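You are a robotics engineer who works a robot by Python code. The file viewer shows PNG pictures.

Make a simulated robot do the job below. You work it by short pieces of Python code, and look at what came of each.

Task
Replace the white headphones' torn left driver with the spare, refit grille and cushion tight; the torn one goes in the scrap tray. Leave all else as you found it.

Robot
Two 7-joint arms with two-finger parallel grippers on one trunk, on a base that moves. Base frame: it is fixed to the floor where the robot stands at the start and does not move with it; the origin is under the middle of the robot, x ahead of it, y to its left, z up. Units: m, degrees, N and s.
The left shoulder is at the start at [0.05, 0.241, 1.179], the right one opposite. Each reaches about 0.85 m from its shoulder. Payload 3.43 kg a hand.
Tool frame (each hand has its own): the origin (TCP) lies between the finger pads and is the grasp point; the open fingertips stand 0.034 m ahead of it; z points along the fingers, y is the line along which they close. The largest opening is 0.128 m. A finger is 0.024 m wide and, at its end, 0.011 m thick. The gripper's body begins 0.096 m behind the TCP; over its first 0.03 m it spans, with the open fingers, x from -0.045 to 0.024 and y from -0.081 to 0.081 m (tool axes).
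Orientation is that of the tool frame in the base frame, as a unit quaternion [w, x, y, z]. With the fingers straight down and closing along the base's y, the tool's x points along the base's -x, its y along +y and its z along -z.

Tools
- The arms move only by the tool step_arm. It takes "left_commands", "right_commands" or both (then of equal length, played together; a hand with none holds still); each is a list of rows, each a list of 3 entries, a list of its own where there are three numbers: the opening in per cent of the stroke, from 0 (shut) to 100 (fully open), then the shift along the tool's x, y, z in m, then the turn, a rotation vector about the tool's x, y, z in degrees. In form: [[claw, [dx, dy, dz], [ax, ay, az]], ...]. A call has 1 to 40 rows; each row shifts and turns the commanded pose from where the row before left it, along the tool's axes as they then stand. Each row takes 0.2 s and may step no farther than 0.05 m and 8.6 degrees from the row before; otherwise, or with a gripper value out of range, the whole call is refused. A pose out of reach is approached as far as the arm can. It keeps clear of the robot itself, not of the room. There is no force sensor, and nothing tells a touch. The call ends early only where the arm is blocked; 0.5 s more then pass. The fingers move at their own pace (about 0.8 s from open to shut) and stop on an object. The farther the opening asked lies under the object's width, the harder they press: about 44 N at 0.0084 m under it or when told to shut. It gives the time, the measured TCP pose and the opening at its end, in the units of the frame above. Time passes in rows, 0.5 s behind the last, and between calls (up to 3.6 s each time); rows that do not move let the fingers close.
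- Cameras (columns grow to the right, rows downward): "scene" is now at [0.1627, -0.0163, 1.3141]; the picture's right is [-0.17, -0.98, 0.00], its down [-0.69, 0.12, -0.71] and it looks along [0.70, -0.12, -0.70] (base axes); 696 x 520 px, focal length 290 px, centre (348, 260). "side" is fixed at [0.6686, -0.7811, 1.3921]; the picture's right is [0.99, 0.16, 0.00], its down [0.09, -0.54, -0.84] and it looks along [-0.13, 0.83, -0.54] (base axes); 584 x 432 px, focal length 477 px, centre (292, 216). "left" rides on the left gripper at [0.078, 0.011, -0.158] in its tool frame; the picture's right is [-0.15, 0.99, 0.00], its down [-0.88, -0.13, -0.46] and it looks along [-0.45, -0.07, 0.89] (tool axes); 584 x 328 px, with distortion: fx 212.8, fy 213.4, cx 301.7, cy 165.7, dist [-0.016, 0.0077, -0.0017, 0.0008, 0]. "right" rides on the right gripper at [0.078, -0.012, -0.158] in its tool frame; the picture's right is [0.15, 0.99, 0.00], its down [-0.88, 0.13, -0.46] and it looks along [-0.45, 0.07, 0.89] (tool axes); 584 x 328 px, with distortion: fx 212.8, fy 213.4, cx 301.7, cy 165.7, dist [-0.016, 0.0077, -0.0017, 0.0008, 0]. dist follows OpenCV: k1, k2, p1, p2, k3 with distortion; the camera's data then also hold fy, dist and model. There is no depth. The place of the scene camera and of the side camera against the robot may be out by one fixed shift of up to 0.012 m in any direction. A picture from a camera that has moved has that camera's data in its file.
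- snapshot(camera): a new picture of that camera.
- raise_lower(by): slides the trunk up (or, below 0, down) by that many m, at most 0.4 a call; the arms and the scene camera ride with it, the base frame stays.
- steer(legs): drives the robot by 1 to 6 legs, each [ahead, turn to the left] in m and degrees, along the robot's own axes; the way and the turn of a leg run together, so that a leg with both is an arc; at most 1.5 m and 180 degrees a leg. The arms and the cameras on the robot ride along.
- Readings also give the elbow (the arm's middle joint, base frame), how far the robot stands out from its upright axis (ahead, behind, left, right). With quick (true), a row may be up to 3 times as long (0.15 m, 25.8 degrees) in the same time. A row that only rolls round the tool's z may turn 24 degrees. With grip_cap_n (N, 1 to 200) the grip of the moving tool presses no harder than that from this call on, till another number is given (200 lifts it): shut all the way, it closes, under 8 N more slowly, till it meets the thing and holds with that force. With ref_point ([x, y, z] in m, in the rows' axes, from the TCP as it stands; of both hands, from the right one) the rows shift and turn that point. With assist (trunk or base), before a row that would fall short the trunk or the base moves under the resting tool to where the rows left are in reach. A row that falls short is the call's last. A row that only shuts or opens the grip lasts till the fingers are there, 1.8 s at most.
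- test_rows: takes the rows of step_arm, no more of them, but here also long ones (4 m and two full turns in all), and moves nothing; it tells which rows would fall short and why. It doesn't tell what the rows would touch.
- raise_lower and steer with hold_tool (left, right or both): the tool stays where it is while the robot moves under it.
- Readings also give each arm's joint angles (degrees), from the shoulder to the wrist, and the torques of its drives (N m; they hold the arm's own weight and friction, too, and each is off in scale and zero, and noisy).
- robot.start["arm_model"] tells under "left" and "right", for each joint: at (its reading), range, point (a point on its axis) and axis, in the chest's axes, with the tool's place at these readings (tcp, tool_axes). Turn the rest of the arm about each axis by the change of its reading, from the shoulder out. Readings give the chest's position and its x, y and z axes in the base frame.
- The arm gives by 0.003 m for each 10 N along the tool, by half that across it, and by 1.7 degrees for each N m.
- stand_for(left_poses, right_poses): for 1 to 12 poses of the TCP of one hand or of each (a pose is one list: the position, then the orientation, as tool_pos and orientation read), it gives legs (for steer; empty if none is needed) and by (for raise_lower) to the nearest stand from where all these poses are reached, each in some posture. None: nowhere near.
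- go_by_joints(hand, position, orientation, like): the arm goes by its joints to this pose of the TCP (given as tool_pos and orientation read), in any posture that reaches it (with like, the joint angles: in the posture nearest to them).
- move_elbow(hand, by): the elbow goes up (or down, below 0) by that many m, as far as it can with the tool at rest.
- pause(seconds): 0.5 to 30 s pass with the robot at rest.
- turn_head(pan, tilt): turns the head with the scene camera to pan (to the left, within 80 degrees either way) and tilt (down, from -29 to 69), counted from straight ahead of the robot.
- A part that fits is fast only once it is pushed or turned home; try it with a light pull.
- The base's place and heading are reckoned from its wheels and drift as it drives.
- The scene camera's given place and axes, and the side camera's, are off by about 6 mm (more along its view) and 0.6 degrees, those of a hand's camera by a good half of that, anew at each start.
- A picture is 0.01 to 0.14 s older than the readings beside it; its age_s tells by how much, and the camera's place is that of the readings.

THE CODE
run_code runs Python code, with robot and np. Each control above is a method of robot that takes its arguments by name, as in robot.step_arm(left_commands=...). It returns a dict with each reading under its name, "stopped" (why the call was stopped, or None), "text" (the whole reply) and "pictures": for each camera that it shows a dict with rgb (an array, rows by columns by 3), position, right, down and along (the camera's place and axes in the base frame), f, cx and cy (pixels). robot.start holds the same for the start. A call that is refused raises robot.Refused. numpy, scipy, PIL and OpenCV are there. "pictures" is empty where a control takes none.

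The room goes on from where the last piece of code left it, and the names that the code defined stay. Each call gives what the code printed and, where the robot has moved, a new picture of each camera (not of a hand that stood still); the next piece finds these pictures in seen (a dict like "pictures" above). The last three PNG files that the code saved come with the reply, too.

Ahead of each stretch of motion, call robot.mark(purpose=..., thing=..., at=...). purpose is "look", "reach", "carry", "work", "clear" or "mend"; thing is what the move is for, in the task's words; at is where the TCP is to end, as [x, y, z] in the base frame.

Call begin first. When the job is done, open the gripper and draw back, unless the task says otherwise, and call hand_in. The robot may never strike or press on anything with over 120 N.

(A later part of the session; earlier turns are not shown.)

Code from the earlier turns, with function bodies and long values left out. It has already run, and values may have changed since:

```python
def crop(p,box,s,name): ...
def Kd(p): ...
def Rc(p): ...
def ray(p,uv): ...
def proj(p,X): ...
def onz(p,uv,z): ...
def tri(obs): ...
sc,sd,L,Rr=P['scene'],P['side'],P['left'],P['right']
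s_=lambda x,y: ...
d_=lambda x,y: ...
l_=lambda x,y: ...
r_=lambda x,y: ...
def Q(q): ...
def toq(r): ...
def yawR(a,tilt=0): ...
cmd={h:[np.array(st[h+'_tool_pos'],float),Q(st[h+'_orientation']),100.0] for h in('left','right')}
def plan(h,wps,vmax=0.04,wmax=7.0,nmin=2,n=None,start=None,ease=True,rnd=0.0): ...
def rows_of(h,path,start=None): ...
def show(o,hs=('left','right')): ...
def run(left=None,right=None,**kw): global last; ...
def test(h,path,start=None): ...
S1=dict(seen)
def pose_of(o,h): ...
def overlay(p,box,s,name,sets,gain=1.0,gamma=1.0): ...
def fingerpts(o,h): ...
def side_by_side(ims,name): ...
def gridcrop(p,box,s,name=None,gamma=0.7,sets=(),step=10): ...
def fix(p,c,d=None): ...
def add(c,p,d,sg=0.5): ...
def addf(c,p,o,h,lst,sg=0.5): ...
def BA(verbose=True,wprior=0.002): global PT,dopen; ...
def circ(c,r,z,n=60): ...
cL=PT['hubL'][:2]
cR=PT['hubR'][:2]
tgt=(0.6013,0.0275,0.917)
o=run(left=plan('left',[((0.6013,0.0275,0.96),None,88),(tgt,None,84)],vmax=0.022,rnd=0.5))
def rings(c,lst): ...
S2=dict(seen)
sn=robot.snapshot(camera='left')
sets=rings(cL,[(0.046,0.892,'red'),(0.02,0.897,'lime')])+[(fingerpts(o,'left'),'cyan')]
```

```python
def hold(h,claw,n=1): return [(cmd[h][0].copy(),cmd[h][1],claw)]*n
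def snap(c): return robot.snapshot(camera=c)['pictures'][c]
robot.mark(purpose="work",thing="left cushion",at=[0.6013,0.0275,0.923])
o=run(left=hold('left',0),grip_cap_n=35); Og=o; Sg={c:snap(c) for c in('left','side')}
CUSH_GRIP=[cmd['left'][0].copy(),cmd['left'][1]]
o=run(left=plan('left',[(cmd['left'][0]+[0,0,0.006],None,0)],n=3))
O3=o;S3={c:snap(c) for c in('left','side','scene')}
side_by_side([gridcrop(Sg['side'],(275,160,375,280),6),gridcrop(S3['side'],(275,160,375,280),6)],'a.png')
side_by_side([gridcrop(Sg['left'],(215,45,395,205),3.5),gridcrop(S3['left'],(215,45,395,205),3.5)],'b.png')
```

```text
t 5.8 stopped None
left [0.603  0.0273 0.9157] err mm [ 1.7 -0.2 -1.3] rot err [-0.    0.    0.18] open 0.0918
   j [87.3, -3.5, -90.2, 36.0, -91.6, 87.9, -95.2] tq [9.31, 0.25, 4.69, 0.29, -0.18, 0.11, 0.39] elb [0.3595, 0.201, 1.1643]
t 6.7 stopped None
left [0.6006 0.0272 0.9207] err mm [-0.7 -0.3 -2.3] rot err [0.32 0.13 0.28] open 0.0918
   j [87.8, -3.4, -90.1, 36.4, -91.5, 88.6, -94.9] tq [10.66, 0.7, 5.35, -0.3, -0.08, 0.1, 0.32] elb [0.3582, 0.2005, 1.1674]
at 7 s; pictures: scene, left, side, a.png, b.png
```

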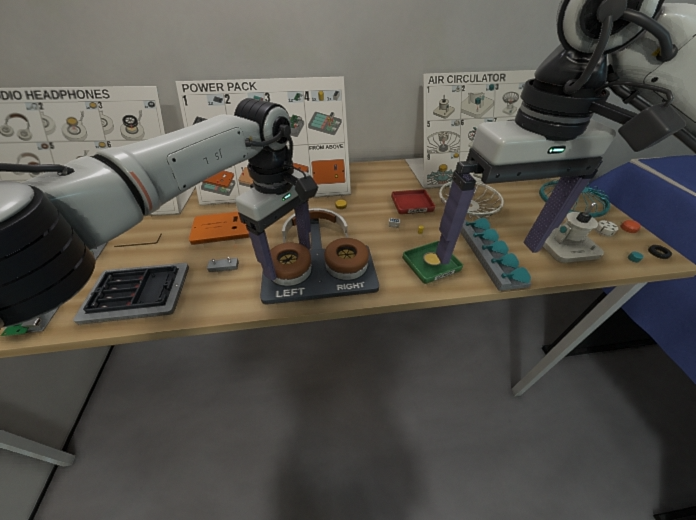

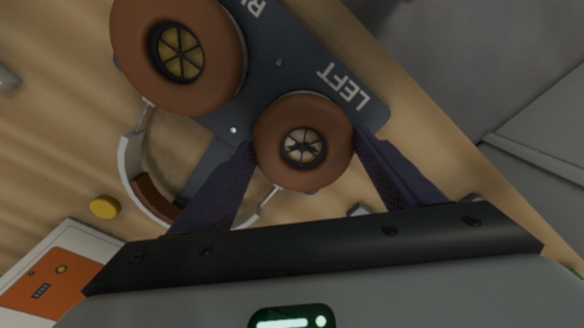

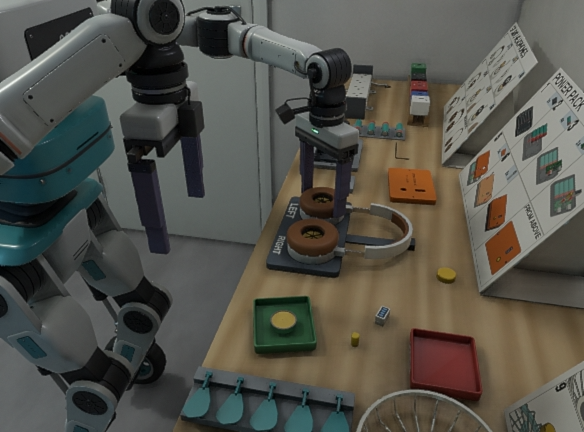

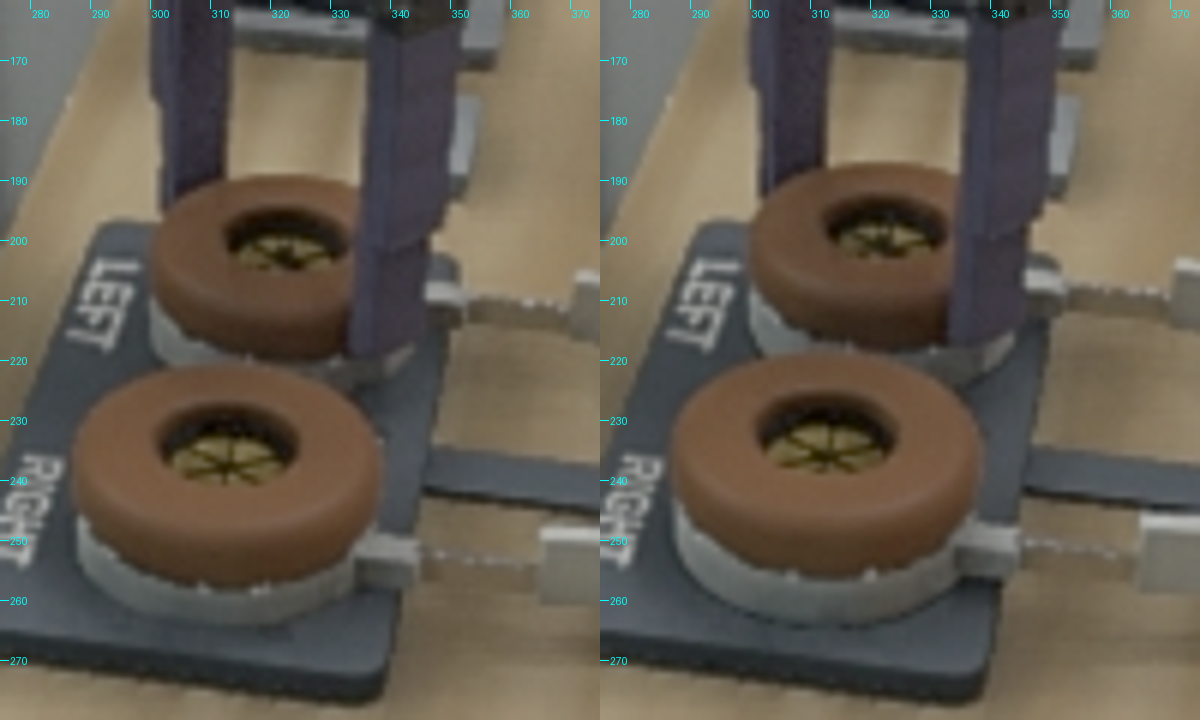

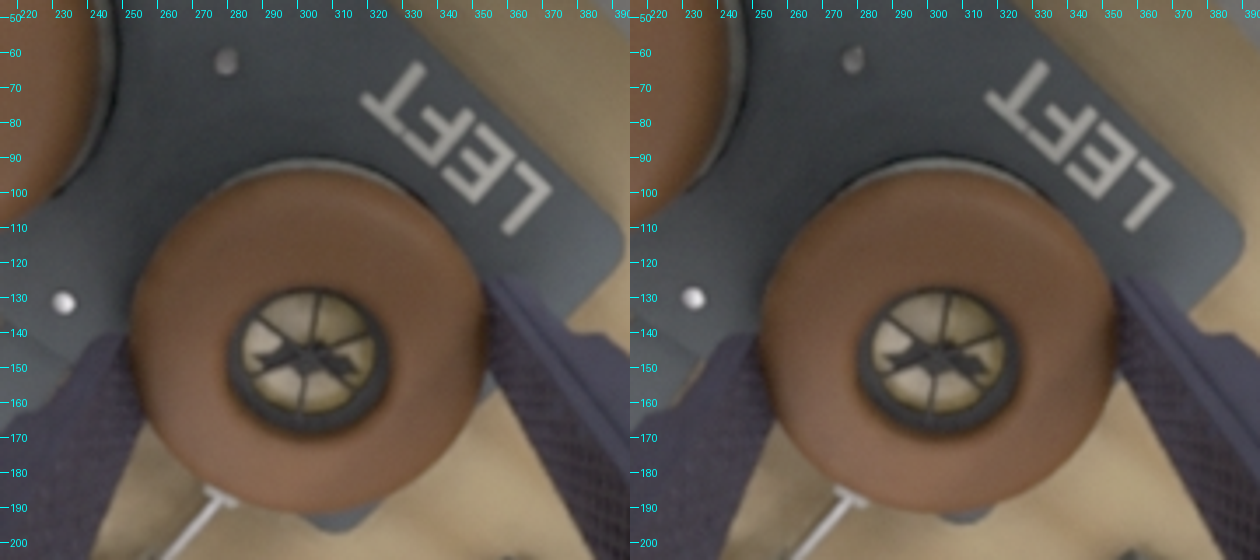

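```python
robot.mark(purpose="work",thing="left cushion",at=CUSH_GRIP[0].tolist())
p1=plan('left',[(CUSH_GRIP[0],None,0)],n=2)
p2=plan('left',[(None,yawR(55),0)],n=3,start=p1[-1])
o=run(left=p1+p2)
O4=o;S4={c:snap(c) for c in('left','side','scene')}
side_by_side([gridcrop(Sg['side'],(260,160,420,280),4),gridcrop(S4['side'],(260,160,420,280),4)],'a.png')
side_by_side([gridcrop(Sg['left'],(215,45,395,205),3.5),gridcrop(S4['left'],(215,45,395,205),3.5)],'b.png')
```

```text
t 8.0 stopped None
left [0.6029 0.0286 0.9169] err mm [ 1.6  1.1 -0.1] rot err [ 0.05  0.15 -0.08] open 0.0918
   j [87.4, -3.4, -90.2, 36.2, -91.6, 88.0, -85.4] tq [9.58, 0.1, 5.0, 0.25, -0.23, 0.06, 0.24] elb [0.3573, 0.2047, 1.1631]
at 8 s; pictures: scene, left, side, a.png, b.png
```

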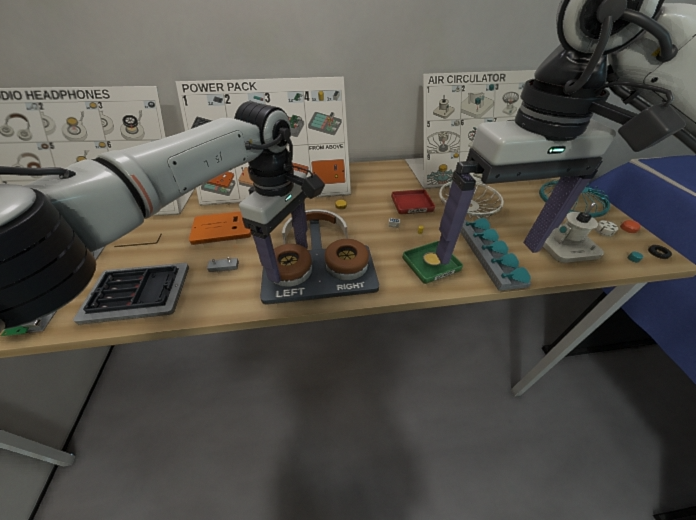

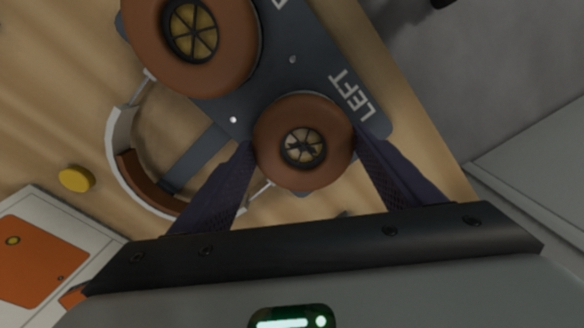

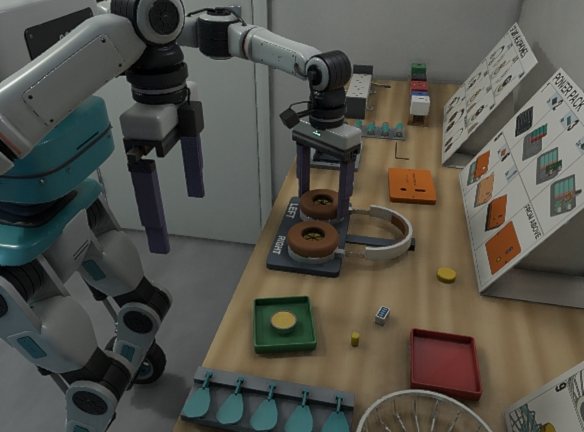

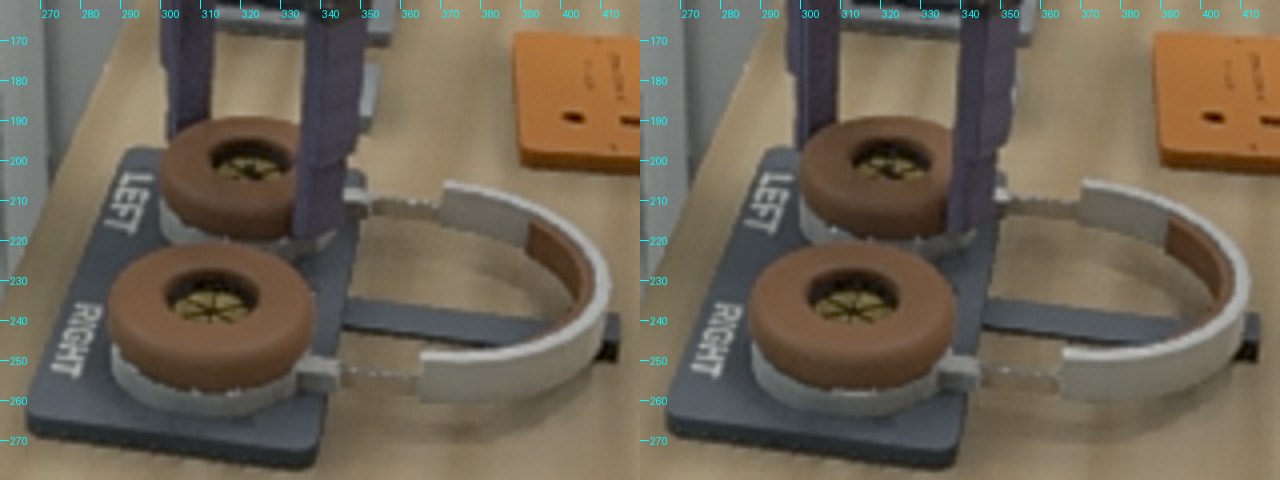

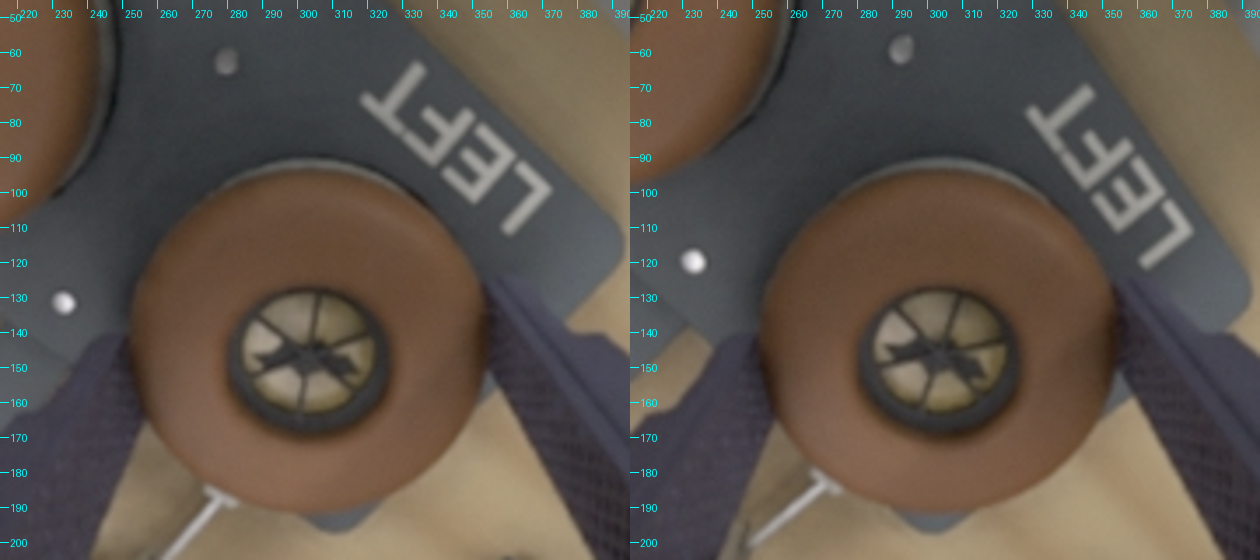

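```python
print('yoke',tri([(fix(S1['left'],'left'),(281.3,155.8)),(fix(S1['side'],'side'),(348.5,208.5)),(fix(S2['left'],'left'),(279.5,187))]))
def yaw_of(r):
    x=r.apply([-1,0,0]);return np.degrees(np.arctan2(x[1],x[0]))
yaw=55
for k in range(2):
    yaw+=12.5
    o=run(left=plan('left',[(None,yawR(yaw),0)],n=3))
    err=yaw_of(Q(o['left_orientation']))-yaw
    if err<-0.8 or abs(o['left_joint torques'][6]-0.3)>0.4: break
print(yaw)
O5=o;S5={c:snap(c) for c in('left','side','scene')}
side_by_side([gridcrop(Sg['side'],(260,160,420,280),4),gridcrop(S5['side'],(260,160,420,280),4)],'a.png')
side_by_side([gridcrop(Sg['left'],(215,45,395,205),3.5),gridcrop(S5['left'],(215,45,395,205),3.5)],'b.png')
```

```text
yoke (array([0.6557, 0.0361, 0.8767]), [array([ 0.3, -0.4]), array([ 1.1, -0.7]), array([ 0.1, -1.9])])
t 8.9 stopped None
left [0.603  0.0287 0.9168] err mm [ 1.7  1.2 -0.2] rot err [ 0.1   0.06 -0.09] open 0.0918
   j [87.3, -3.4, -90.1, 36.1, -91.6, 88.0, -73.1] tq [9.19, 0.45, 4.69, -0.14, -0.21, 0.08, 0.32] elb [0.3573, 0.2047, 1.1631]
t 9.9 stopped None
left [0.6028 0.0285 0.9166] err mm [ 1.5  1.  -0.4] rot err [ 0.06 -0.25 -0.14] open 0.0918
   j [87.3, -3.0, -90.2, 37.0, -91.8, 87.7, -60.1] tq [9.13, 0.06, 5.06, 0.06, -0.13, 0.12, 0.3] elb [0.3578, 0.2066, 1.1652]
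80.0
at 10 s; pictures: scene, left, side, a.png, b.png
```

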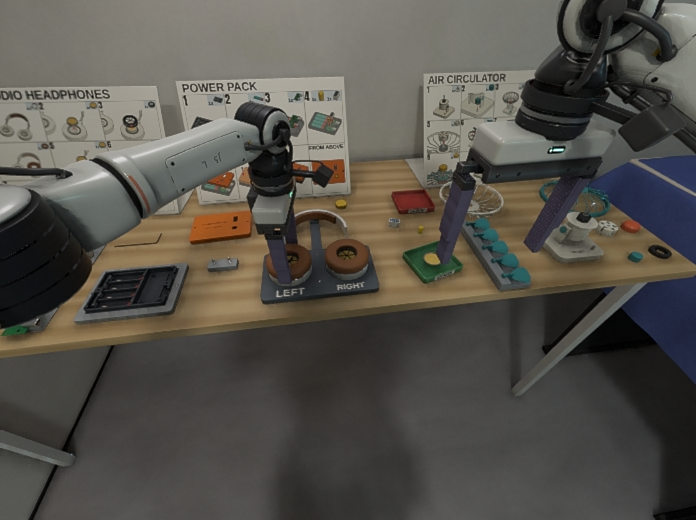

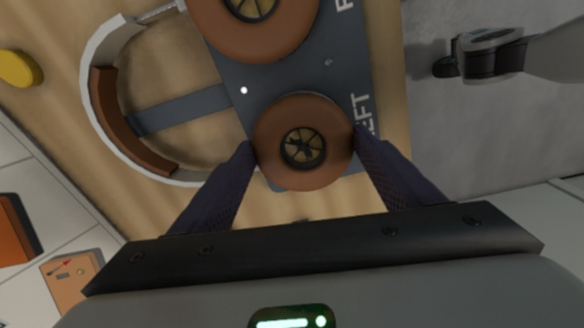

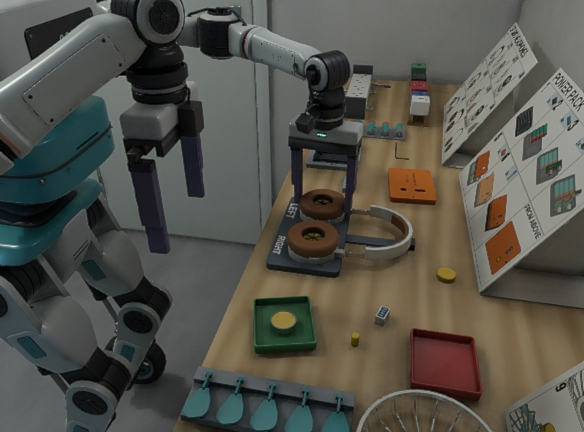

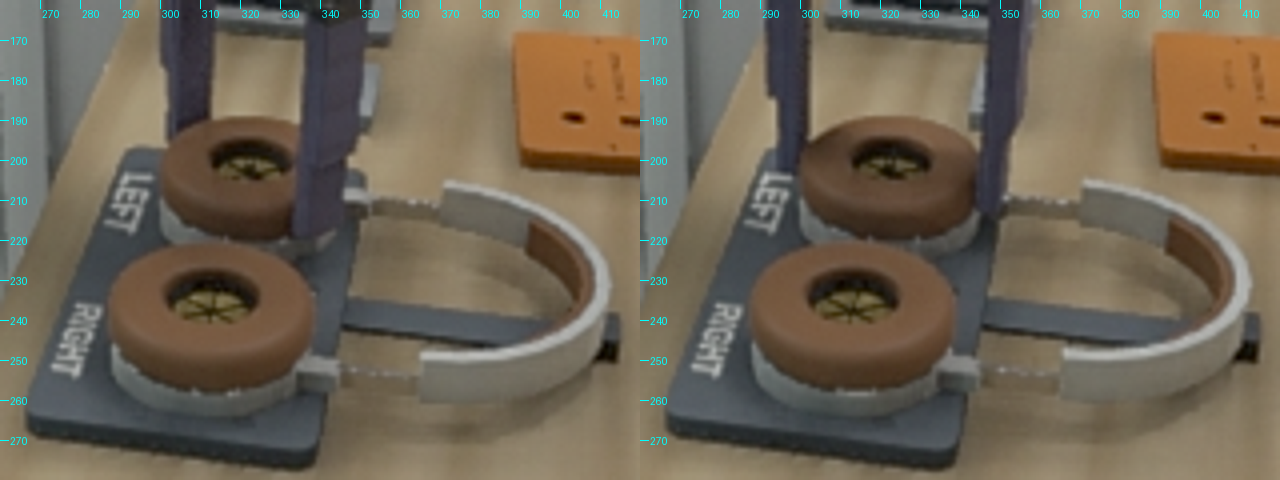

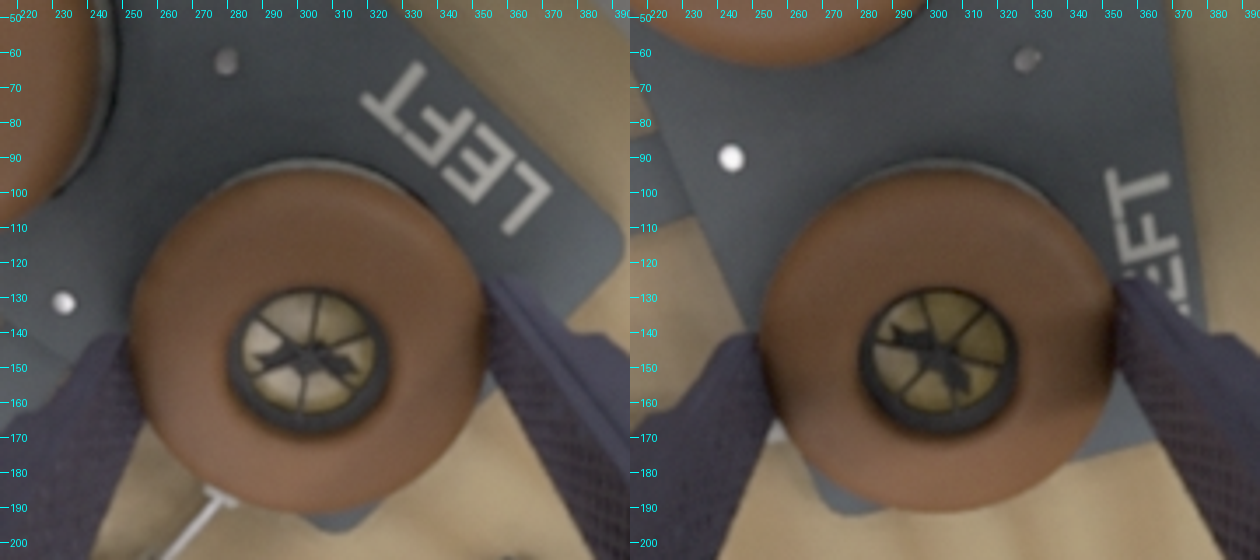

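```python
robot.mark(purpose="work",thing="left cushion",at=(CUSH_GRIP[0]+[0,0,0.005]).tolist())
o=run(left=plan('left',[(CUSH_GRIP[0]+[0,0,0.005],None,0)],n=3))
O6=o;S6={c:snap(c) for c in('left','side','scene')}
side_by_side([gridcrop(S5['side'],(280,175,380,275),6),gridcrop(S6['side'],(280,175,380,275),6)],'a.png')
side_by_side([gridcrop(S5['left'],(215,45,395,205),3.5),gridcrop(S6['left'],(215,45,395,205),3.5)],'b.png')
```

```text
t 10.7 stopped None
left [0.6011 0.0279 0.9215] err mm [-0.2  0.4 -0.5] rot err [ 0.07 -0.09 -0.23] open 0.0918
   j [87.8, -3.0, -90.0, 37.1, -91.6, 88.2, -60.0] tq [9.45, 0.56, 5.05, -0.34, -0.17, 0.06, 0.23] elb [0.3581, 0.2045, 1.1666]
at 11 s; pictures: scene, left, side, a.png, b.png
```

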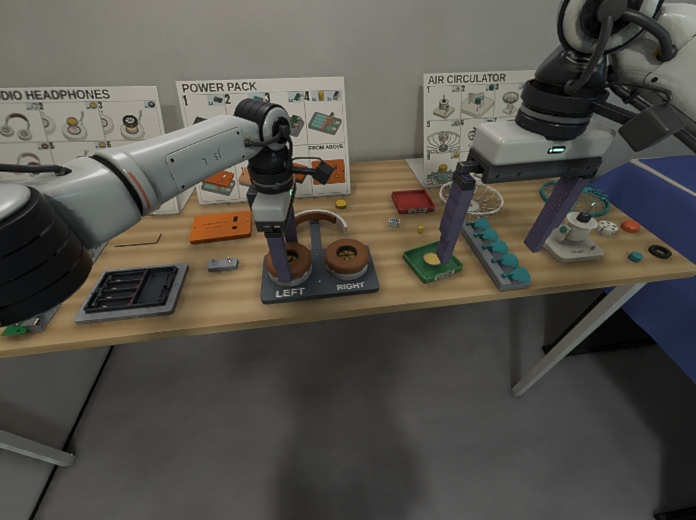

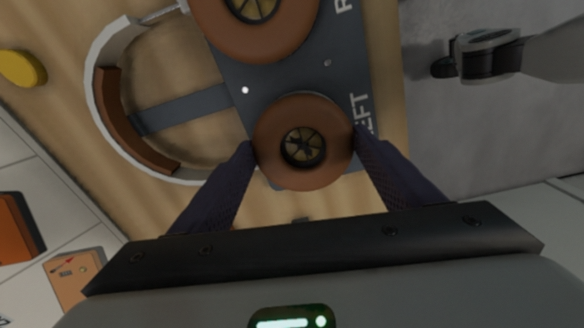

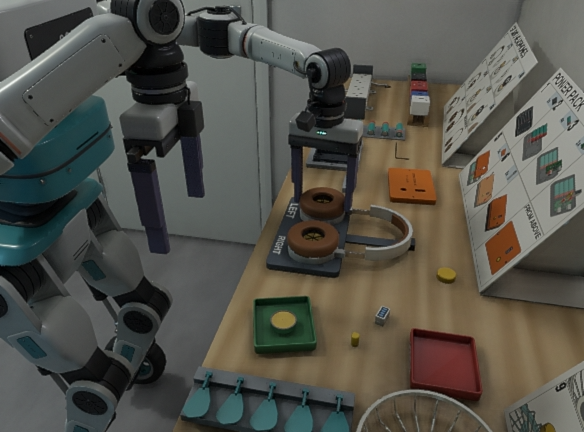

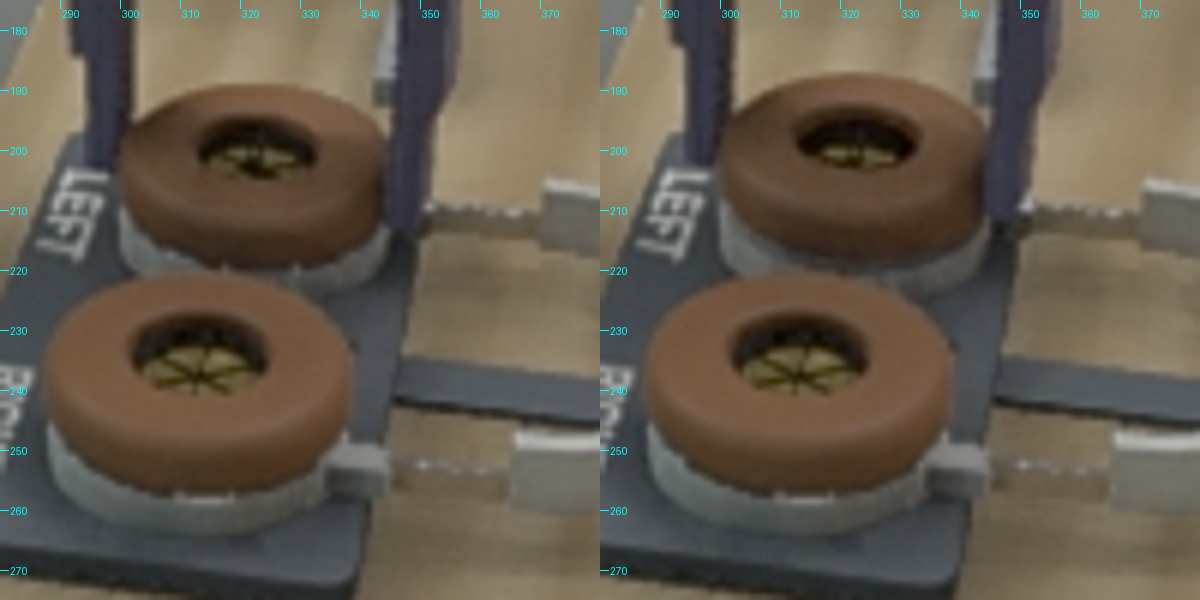

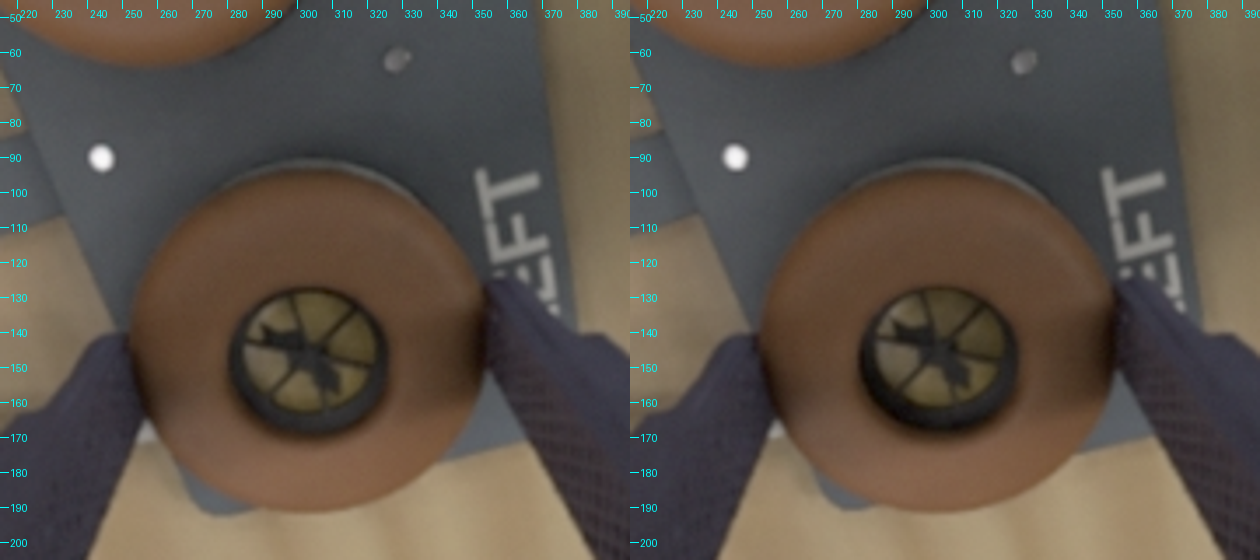

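```python
park=(0.53,0.27,1.0)
path=plan('left',[(CUSH_GRIP[0]+[0,0,0.06],None,0),(park,None,0)],vmax=0.035,rnd=0.7)
for p in path: print(p[0].round(3))
t=test('left',path)
for nm,pos,yaws in (('cup',(0.601,0.027,0.912),(-90,-45,0,45,90)),('scrap',(0.807,-0.315,0.895),(0,)),('spare',(0.576,-0.281,0.895),(0,))):
    for y in yaws:
        print(nm,y,end=': ');t=test('right',[(np.array(pos)+[0,0,0.07],yawR(y),50),(np.array(pos),yawR(y),50)])
print(robot.stand_for(right_poses=[[0.601,0.027,0.912]+toq(yawR(0)),[0.807,-0.315,0.895]+toq(yawR(0)),[0.576,-0.281,0.895]+toq(yawR(0))],left_poses=[[0.601,0.027,0.917]+toq(yawR(45)),[0.601,0.027,0.917]+toq(yawR(80))])['text'])
```

```text
[0.601 0.028 0.934]
[0.601 0.028 0.958]
[0.597 0.044 0.977]
[0.588 0.074 0.981]
[0.578 0.106 0.984]
[0.569 0.139 0.988]
[0.559 0.171 0.991]
[0.55  0.203 0.994]
[0.54  0.235 0.997]
[0.533 0.259 0.999]
[0.53 0.27 1.  ]
every row is in reach
cup -90: right hand would fall short: row 1, 2 (row 1: the arm would meet the other arm; short by 0.107 m and 28.0 degrees; no clear posture reaches the last pose from here; it does with the base 0.2 m ahead and 0.0 to the left; it does with the tool turned by [0.0, -30.0, 0.0] degrees about the base axes; with assist the robot looks for a place from which the rows are in reach)
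cup -45: right hand would fall short: row 1, 2 (row 1: the arm would meet the other arm; short by 0.122 m and 15.0 degrees; no clear posture reaches the last pose from here; it does with the base 0.2 m ahead and 0.0 to the left; it does with the tool turned by [0.0, -30.0, 0.0] degrees about the base axes; with assist the robot looks for a place from which the rows are in reach)
cup 0: right hand would fall short: row 1, 2 (row 1: the arm would meet the other arm; short by 0.11 m and 0.0 degrees; no clear posture reaches the last pose from here; it does with the base 0.2 m ahead and 0.0 to the left; it does with the tool turned by [0.0, -30.0, 0.0] degrees about the base axes; with assist the robot looks for a place from which the rows are in reach)
cup 45: right hand would fall short: row 1, 2 (row 1: the arm would meet the other arm; short by 0.089 m and 12.0 degrees; no clear posture reaches the last pose from here; it does with the base 0.2 m ahead and 0.0 to the left; it does with the tool turned by [0.0, -30.0, 0.0] degrees about the base axes; with assist the robot looks for a place from which the rows are in reach)
cup 90: right hand would fall short: row 1, 2 (row 1: joint 7 at its end (1 is at the shoulder); short by 0.161 m and 42.0 degrees; no clear posture reaches the last pose from here; it does with the base 0.2 m ahead and 0.0 to the left; it does with the tool turned by [0.0, -30.0, 0.0] degrees about the base axes; with assist the robot looks for a place from which the rows are in reach)
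scrap 0: right hand would fall short: row 1, 2 (row 1: joint 7 at its end (1 is at the shoulder); short by 0.165 m and 0.0 degrees; no clear posture reaches the last pose from here; it does with the base 0.2 m ahead and 0.0 to the left; with assist the robot looks for a place from which the rows are in reach)
spare 0: every row is in reach
legs: [[0.3, 0.0]]
by: 0.0
at 11 s; pictures: scene, side
```

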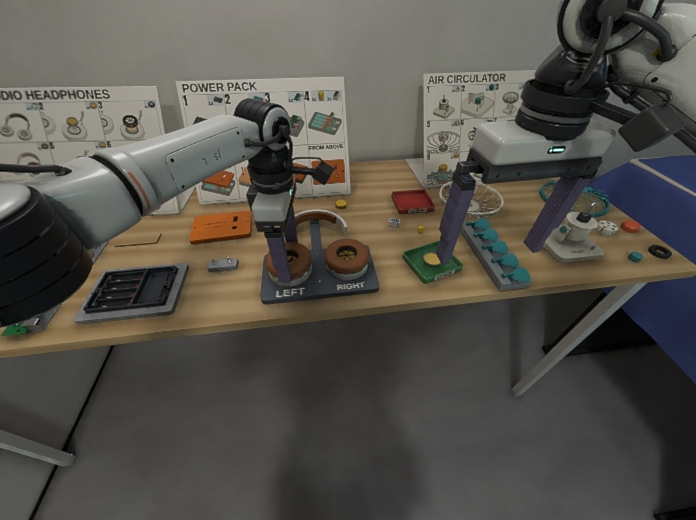

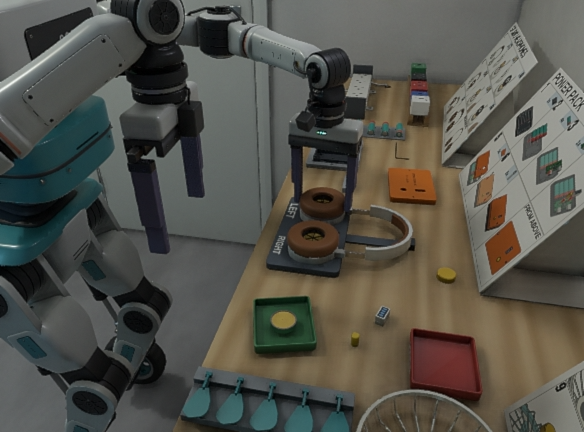

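```python
park=(0.50,0.28,1.0)
robot.mark(purpose="carry",thing="left cushion",at=list(park))
o=run(left=plan('left',[(CUSH_GRIP[0]+[0,0,0.06],None,0),(park,None,0)],vmax=0.035,rnd=0.7))
O7=o;S7={c:snap(c) for c in('left','side','scene')}
sets=rings(cL,[(0.045,0.878,'red'),(0.024,0.878,'lime'),(0.024,0.889,'cyan')])
gridcrop(fix(S7['side'],'side'),(285,175,365,235),14,'a.png',sets=sets)
gridcrop(fix(S7['scene'],'scene'),(255,235,325,295),14,'b.png')
```

```text
t 13.6 stopped None
left [0.4985 0.2799 0.9989] err mm [-1.5 -0.1 -1.1] rot err [ 0.07 -0.09 -0.23] open 0.0918
   j [93.8, 49.8, -85.1, 91.9, -87.4, 97.5, -57.9] tq [6.98, -0.15, 7.22, -0.74, -0.26, 0.19, 0.28] elb [0.2635, 0.4634, 1.1968]
at 14 s; pictures: scene, left, side, a.png, b.png
```

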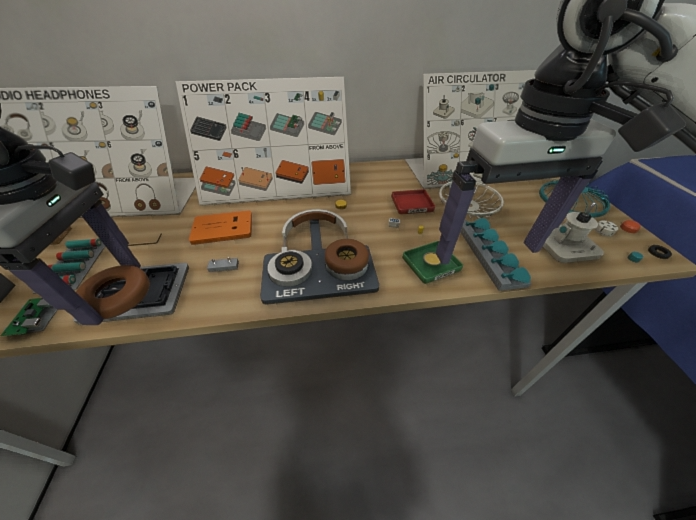

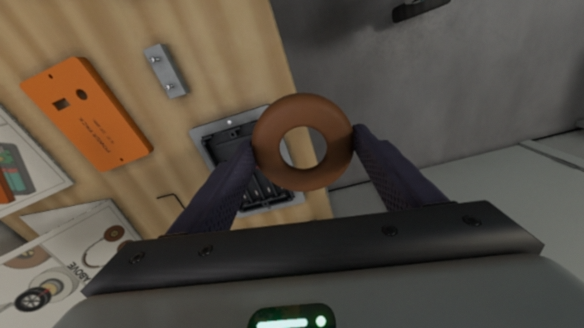

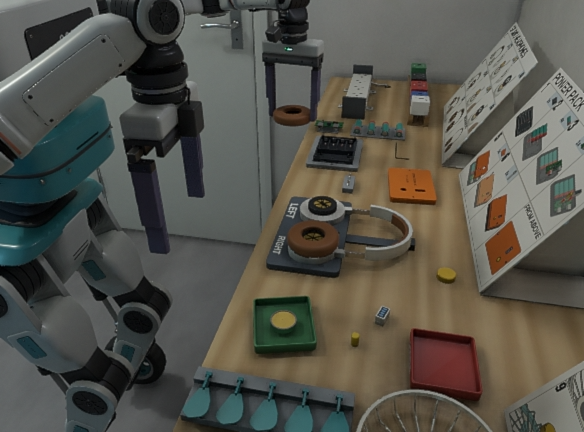

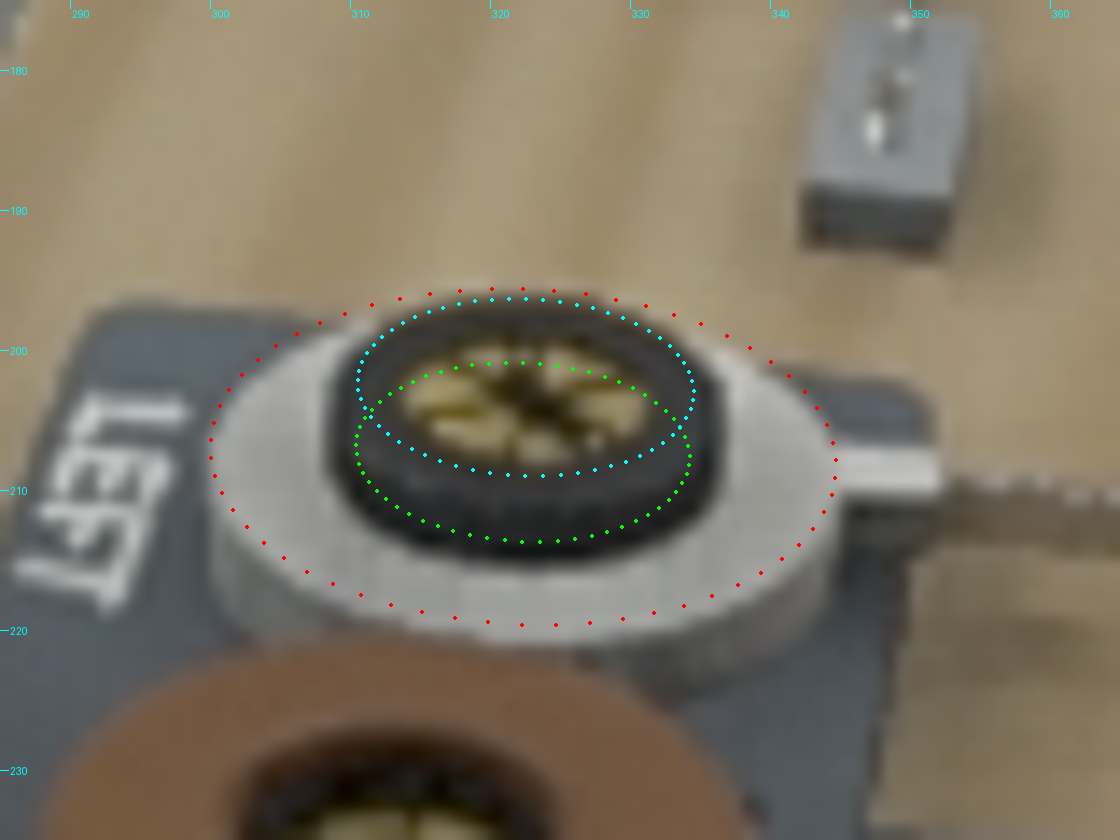

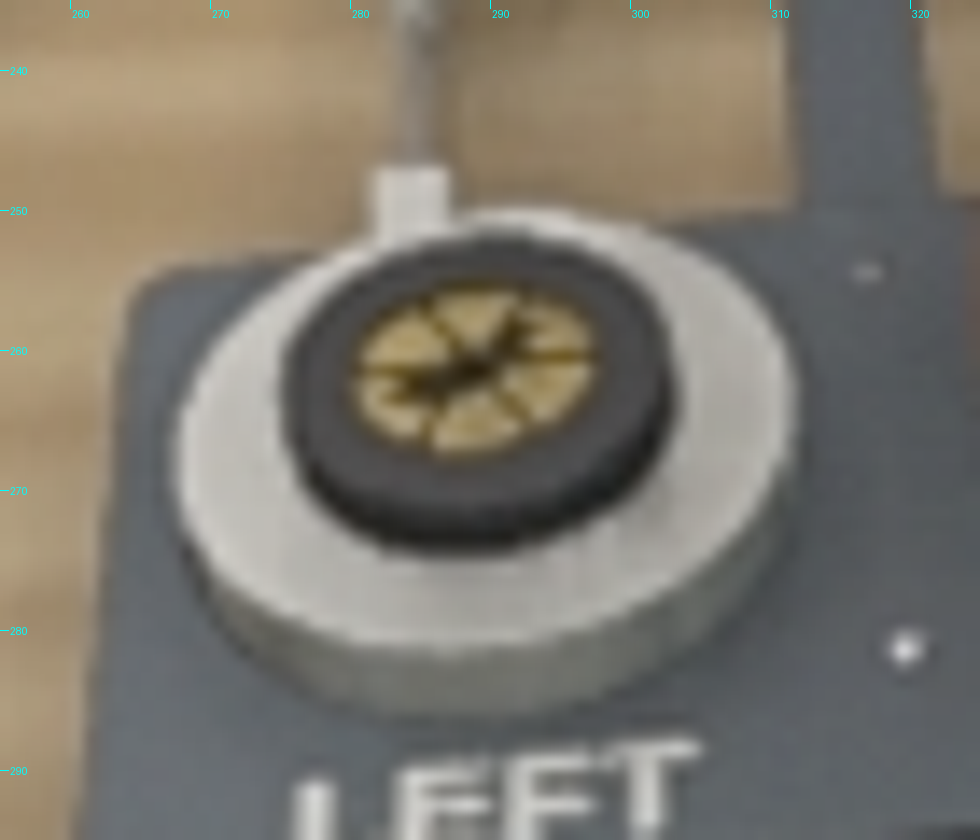

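```python
add('left',S2['left'],dict(sr=(233.5,131.3),hubL=(304.5,146),Lb=(373,99),Tl=(317.6,73)),0.7)
BA(wprior=0.005)
cL=PT['hubL'][:2];cS=PT['spare'][:2]
sets=rings(cL,[(0.045,0.8755,'red'),(0.028,0.877,'lime'),(0.028,0.886,'cyan')])
side_by_side([gridcrop(fix(S7['side'],'side'),(295,185,355,230),10,sets=sets),gridcrop(fix(S7['scene'],'scene'),(260,240,320,292),10,sets=sets)],'a.png')
sets=rings(cS,[(0.018,0.8675,'red'),(0.018,0.863,'lime')])
side_by_side([gridcrop(fix(S7['side'],'side'),(260,300,310,345),13,sets=sets),gridcrop(fix(S7['side'],'side'),(260,300,310,345),13)],'b.png')
side_by_side([gridcrop(fix(S7['scene'],'scene'),(412,243,452,278),14,sets=sets),gridcrop(fix(Rr,'right'),(265,165,305,205),14,sets=sets)],'c.png')
SC0=fix(sc,'scene');SD=fix(sd,'side')
red=[tri([(SC0,s_(*a)),(SD,d_(*b))])[0] for a,b in (((793,195),(728,677)),((972,177),(722,890)),((922,98),(1005,932)),((758,108),(975,710)))]
print(red,np.mean(red,0))
grn=[tri([(SC0,s_(*a)),(SD,d_(*b))])[0] for a,b in (((922,545),(96,556)),((1113,473),(100,745)),((814,415),(318,545)))]
print(grn)
print('table',tri([(SC0,(180,213)),(SD,(420+135/6,10+935/6))]))
```

```text
scene [-0.5 -1.7  2.7] [-0.26  0.4  -0.06]
side [-0.9 -0.1 -4. ] [-0.54  0.07 -0.09]
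left [0.1 3.  5.8] [-0.13 -0.14  0.43]
right [-0.5 -1.  -2.5] [-0.15 -0.08 -0.23]
dopen [0.0029 0.0026] cost 28.2
Lb [0.5316 0.0575 0.8625]
Rb [ 0.5283 -0.0628  0.8625]
Tl [0.5449 0.0012 0.8623]
Tr [ 0.5396 -0.1198  0.8629]
disc [ 0.8322 -0.1199  0.8587]
hubL [0.6006 0.0276 0.8887]
hubR [ 0.5952 -0.0927  0.889 ]
pin [ 0.6836 -0.2936  0.8681]
sf [ 0.5591 -0.0311  0.8602]
spare [ 0.5755 -0.2805  0.8675]
sr [ 0.639  -0.0342  0.8605]
('left', 'Rb', array([-1. , -0.5]))
('right', 'Tl', array([-0.8, -0.1]))
('left', 'Lb', array([-1. ,  0.1]))
('scene', ('left', -0.012, -1, 0, 0.034), array([-1.1, -1. ]))
('side', ('left', 0.012, -1, 0, 0.034), array([-0.2,  0.8]))
[array([ 0.7673, -0.2643,  0.8652]), array([ 0.7611, -0.362 ,  0.8685]), array([ 0.848 , -0.3652,  0.8666]), array([ 0.8535, -0.2691,  0.8663])] [ 0.807475 -0.31515   0.86665 ]
[array([ 0.5218, -0.2422,  0.8669]), array([ 0.5452, -0.337 ,  0.8684]), array([ 0.6065, -0.2223,  0.8657])]
table (array([0.8696, 0.3095, 0.8504]), [array([0.3, 0.4]), array([ 0.2, -0.4])])
at 14 s; pictures: a.png, b.png, c.png
```

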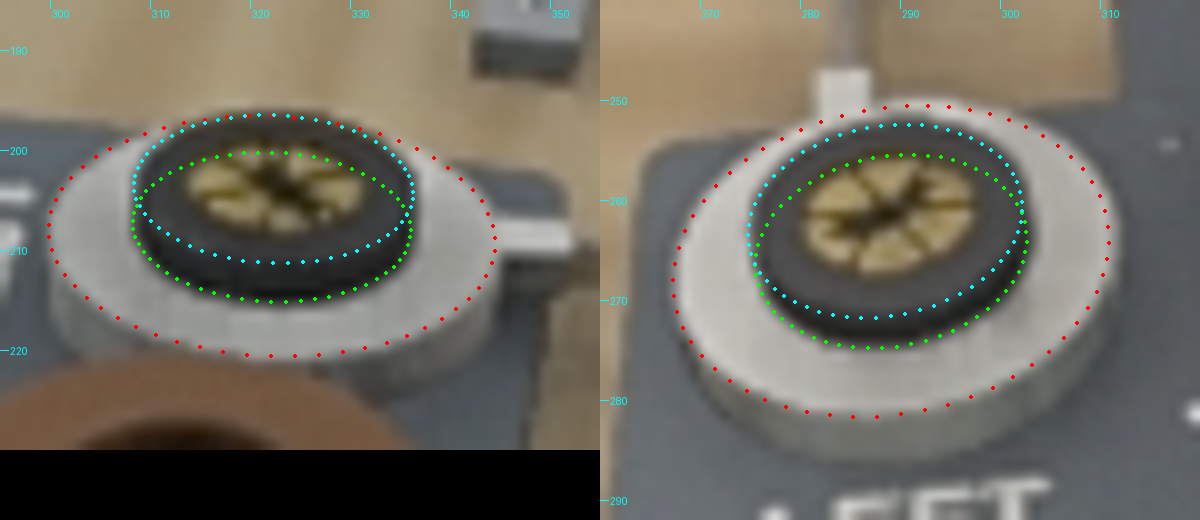

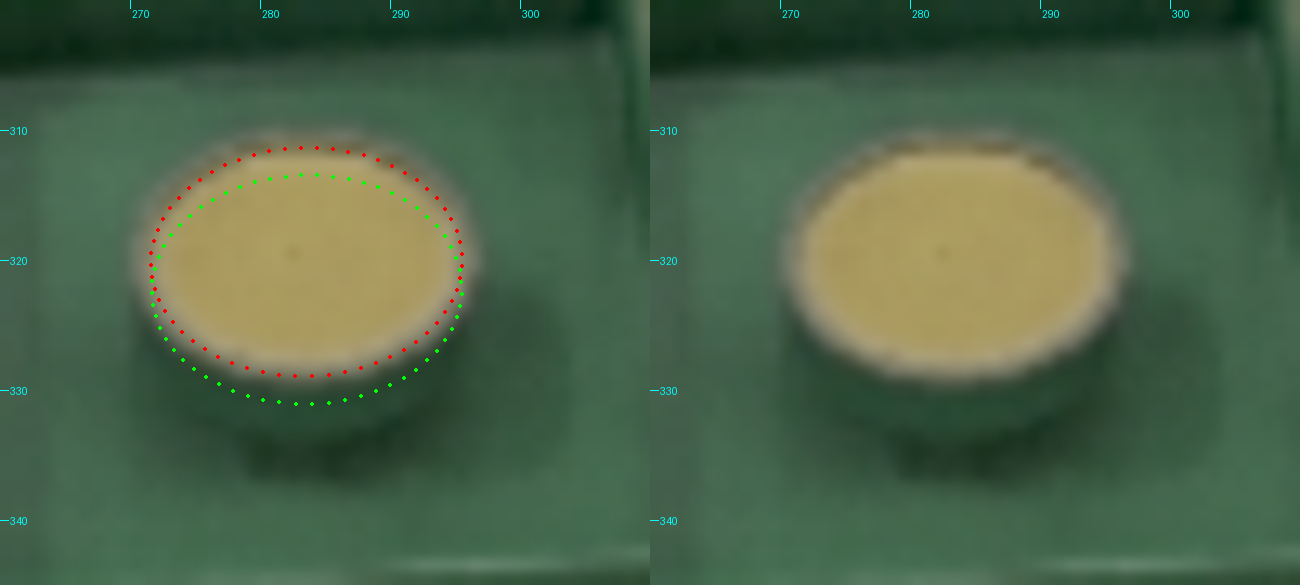

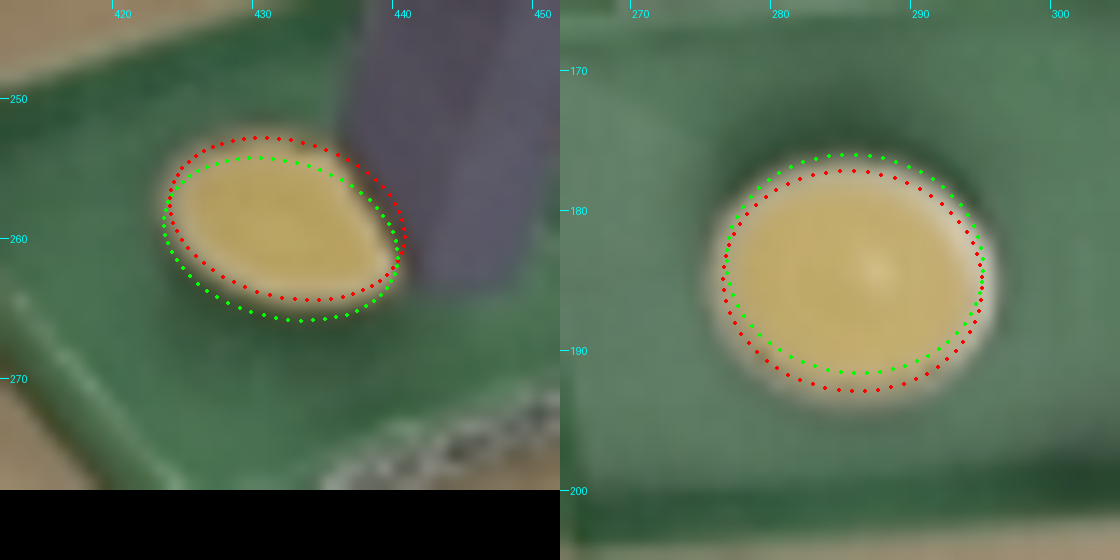

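```python
robot.mark(purpose="reach",thing="left grille",at=[0.64,-0.27,1.058])
o=robot.steer(legs=[[0.21,0]])
print(o['text'])
O8=o;last=o;S8={c:snap(c) for c in('left','right','side','scene')}
```

```text
time: 15.5
left_tool_pos: [0.7073, 0.28, 0.9998]
left_orientation: [0.001, -0.641, 0.767, 0.0]
left_opening: 0.0918
left_joint angles: [93.8, 49.8, -85.2, 91.8, -87.5, 97.5, -57.9]
left_joint torques: [6.59, -0.14, 7.21, -0.74, -0.09, 0.13, 0.26]
left_elbow: [0.472, 0.4635, 1.1959]
right_tool_pos: [0.6385, -0.2689, 1.0572]
right_orientation: [0.0, 0.001, 1.0, 0.0]
right_opening: 0.1281
right_joint angles: [83.0, 52.2, -59.5, 106.2, -87.1, 115.2, -126.5]
right_joint torques: [11.12, 0.99, 5.76, 0.05, -0.01, 0.04, 0.03]
right_elbow: [0.4592, -0.4797, 1.1649]
trunk travel left (down, up): [-0.35, 0.051]
robot x, y, heading: [0.2057, 0.0004, -0.0]
stands out: [0.567, 0.28, 0.53, 0.547]
chest position: [0.209, -0.0003, 1.1796]
chest axes: [[1.0, -0.0016, -0.0003], [0.0016, 1.0, 0.0], [0.0003, 0.0, 1.0]]
head pan, tilt: [-10.0, 44.8]
at 16 s; pictures: scene, right, left, side
```

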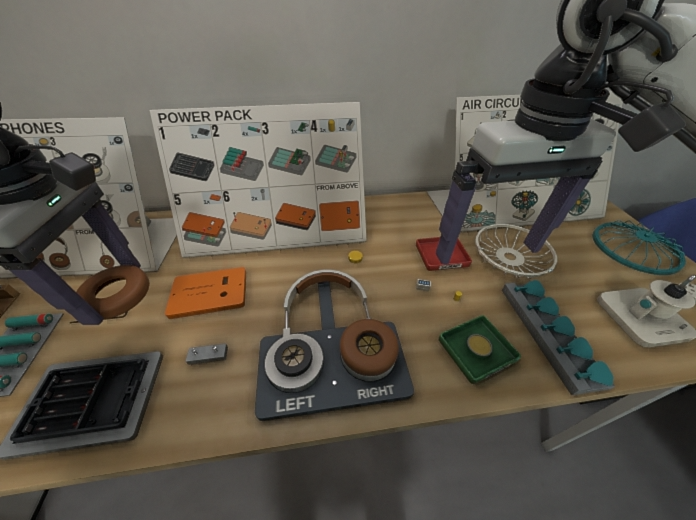

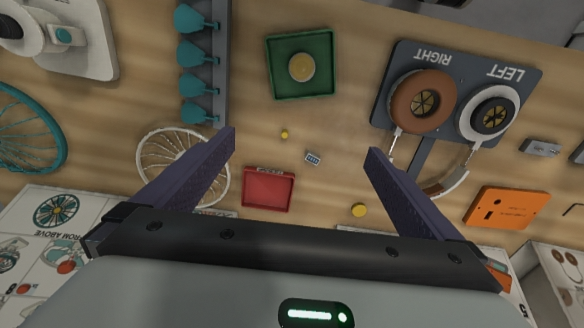

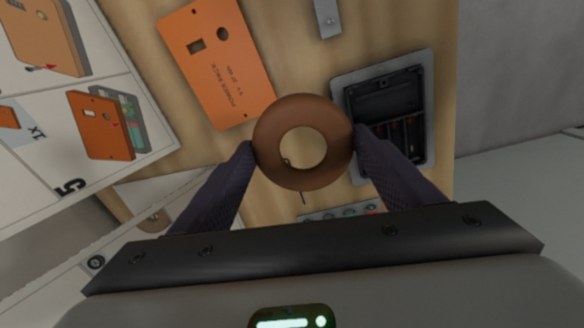

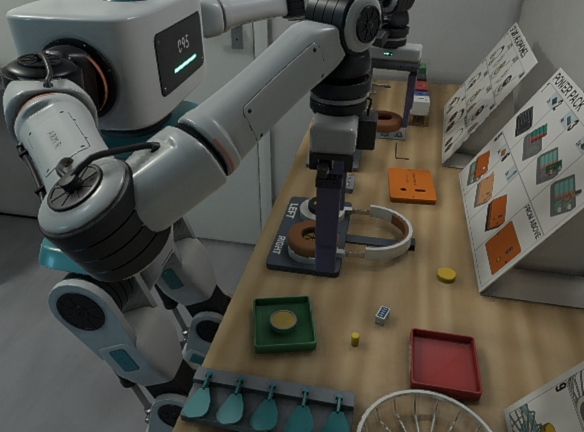

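```python
print(S8['scene']['position'],sc['position'],S8['side']['position'],sd['position'],S8['side']['along'],sd['along'])
DB=np.array([0.2086,0.0005,0.0])
for h in('left','right'): cmd[h][0]=cmd[h][0]+DB
show(O8)
allp=np.array(list(PT.values()))
gridcrop(fix(S8['scene'],'scene'),(250,320,420,425),7,'a.png',sets=[(allp,'red')])
gridcrop(fix(S8['right'],'right'),(370,35,550,150),7,'b.png',sets=[(allp,'red')])
side_by_side([gridcrop(fix(S8['right'],'right'),(235,20,375,225),5,sets=[(allp,'red')]),gridcrop(fix(S8['scene'],'scene'),(405,230,525,390),5,sets=[(allp,'red')])],'c.png')
```

```text
[ 0.3714 -0.0162  1.3141] [ 0.1627 -0.0163  1.3141] [ 0.6686 -0.7811  1.3921] [ 0.6686 -0.7811  1.3921] [-0.1332  0.8283 -0.5442] [-0.1332  0.8283 -0.5442]
t 15.5 stopped None
left [0.7073 0.28   0.9998] err mm [-1.3 -0.5 -0.2] rot err [ 0.07 -0.09 -0.23] open 0.0918
   j [93.8, 49.8, -85.2, 91.8, -87.5, 97.5, -57.9] tq [6.59, -0.14, 7.21, -0.74, -0.09, 0.13, 0.26] elb [0.472, 0.4635, 1.1959]
right [ 0.6385 -0.2689  1.0572] err mm [-0.2  1.  -0.9] rot err [ 0.    0.   -0.11] open 0.1281
   j [83.0, 52.2, -59.5, 106.2, -87.1, 115.2, -126.5] tq [11.12, 0.99, 5.76, 0.05, -0.01, 0.04, 0.03] elb [0.4592, -0.4797, 1.1649]
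at 16 s; pictures: a.png, b.png, c.png
```

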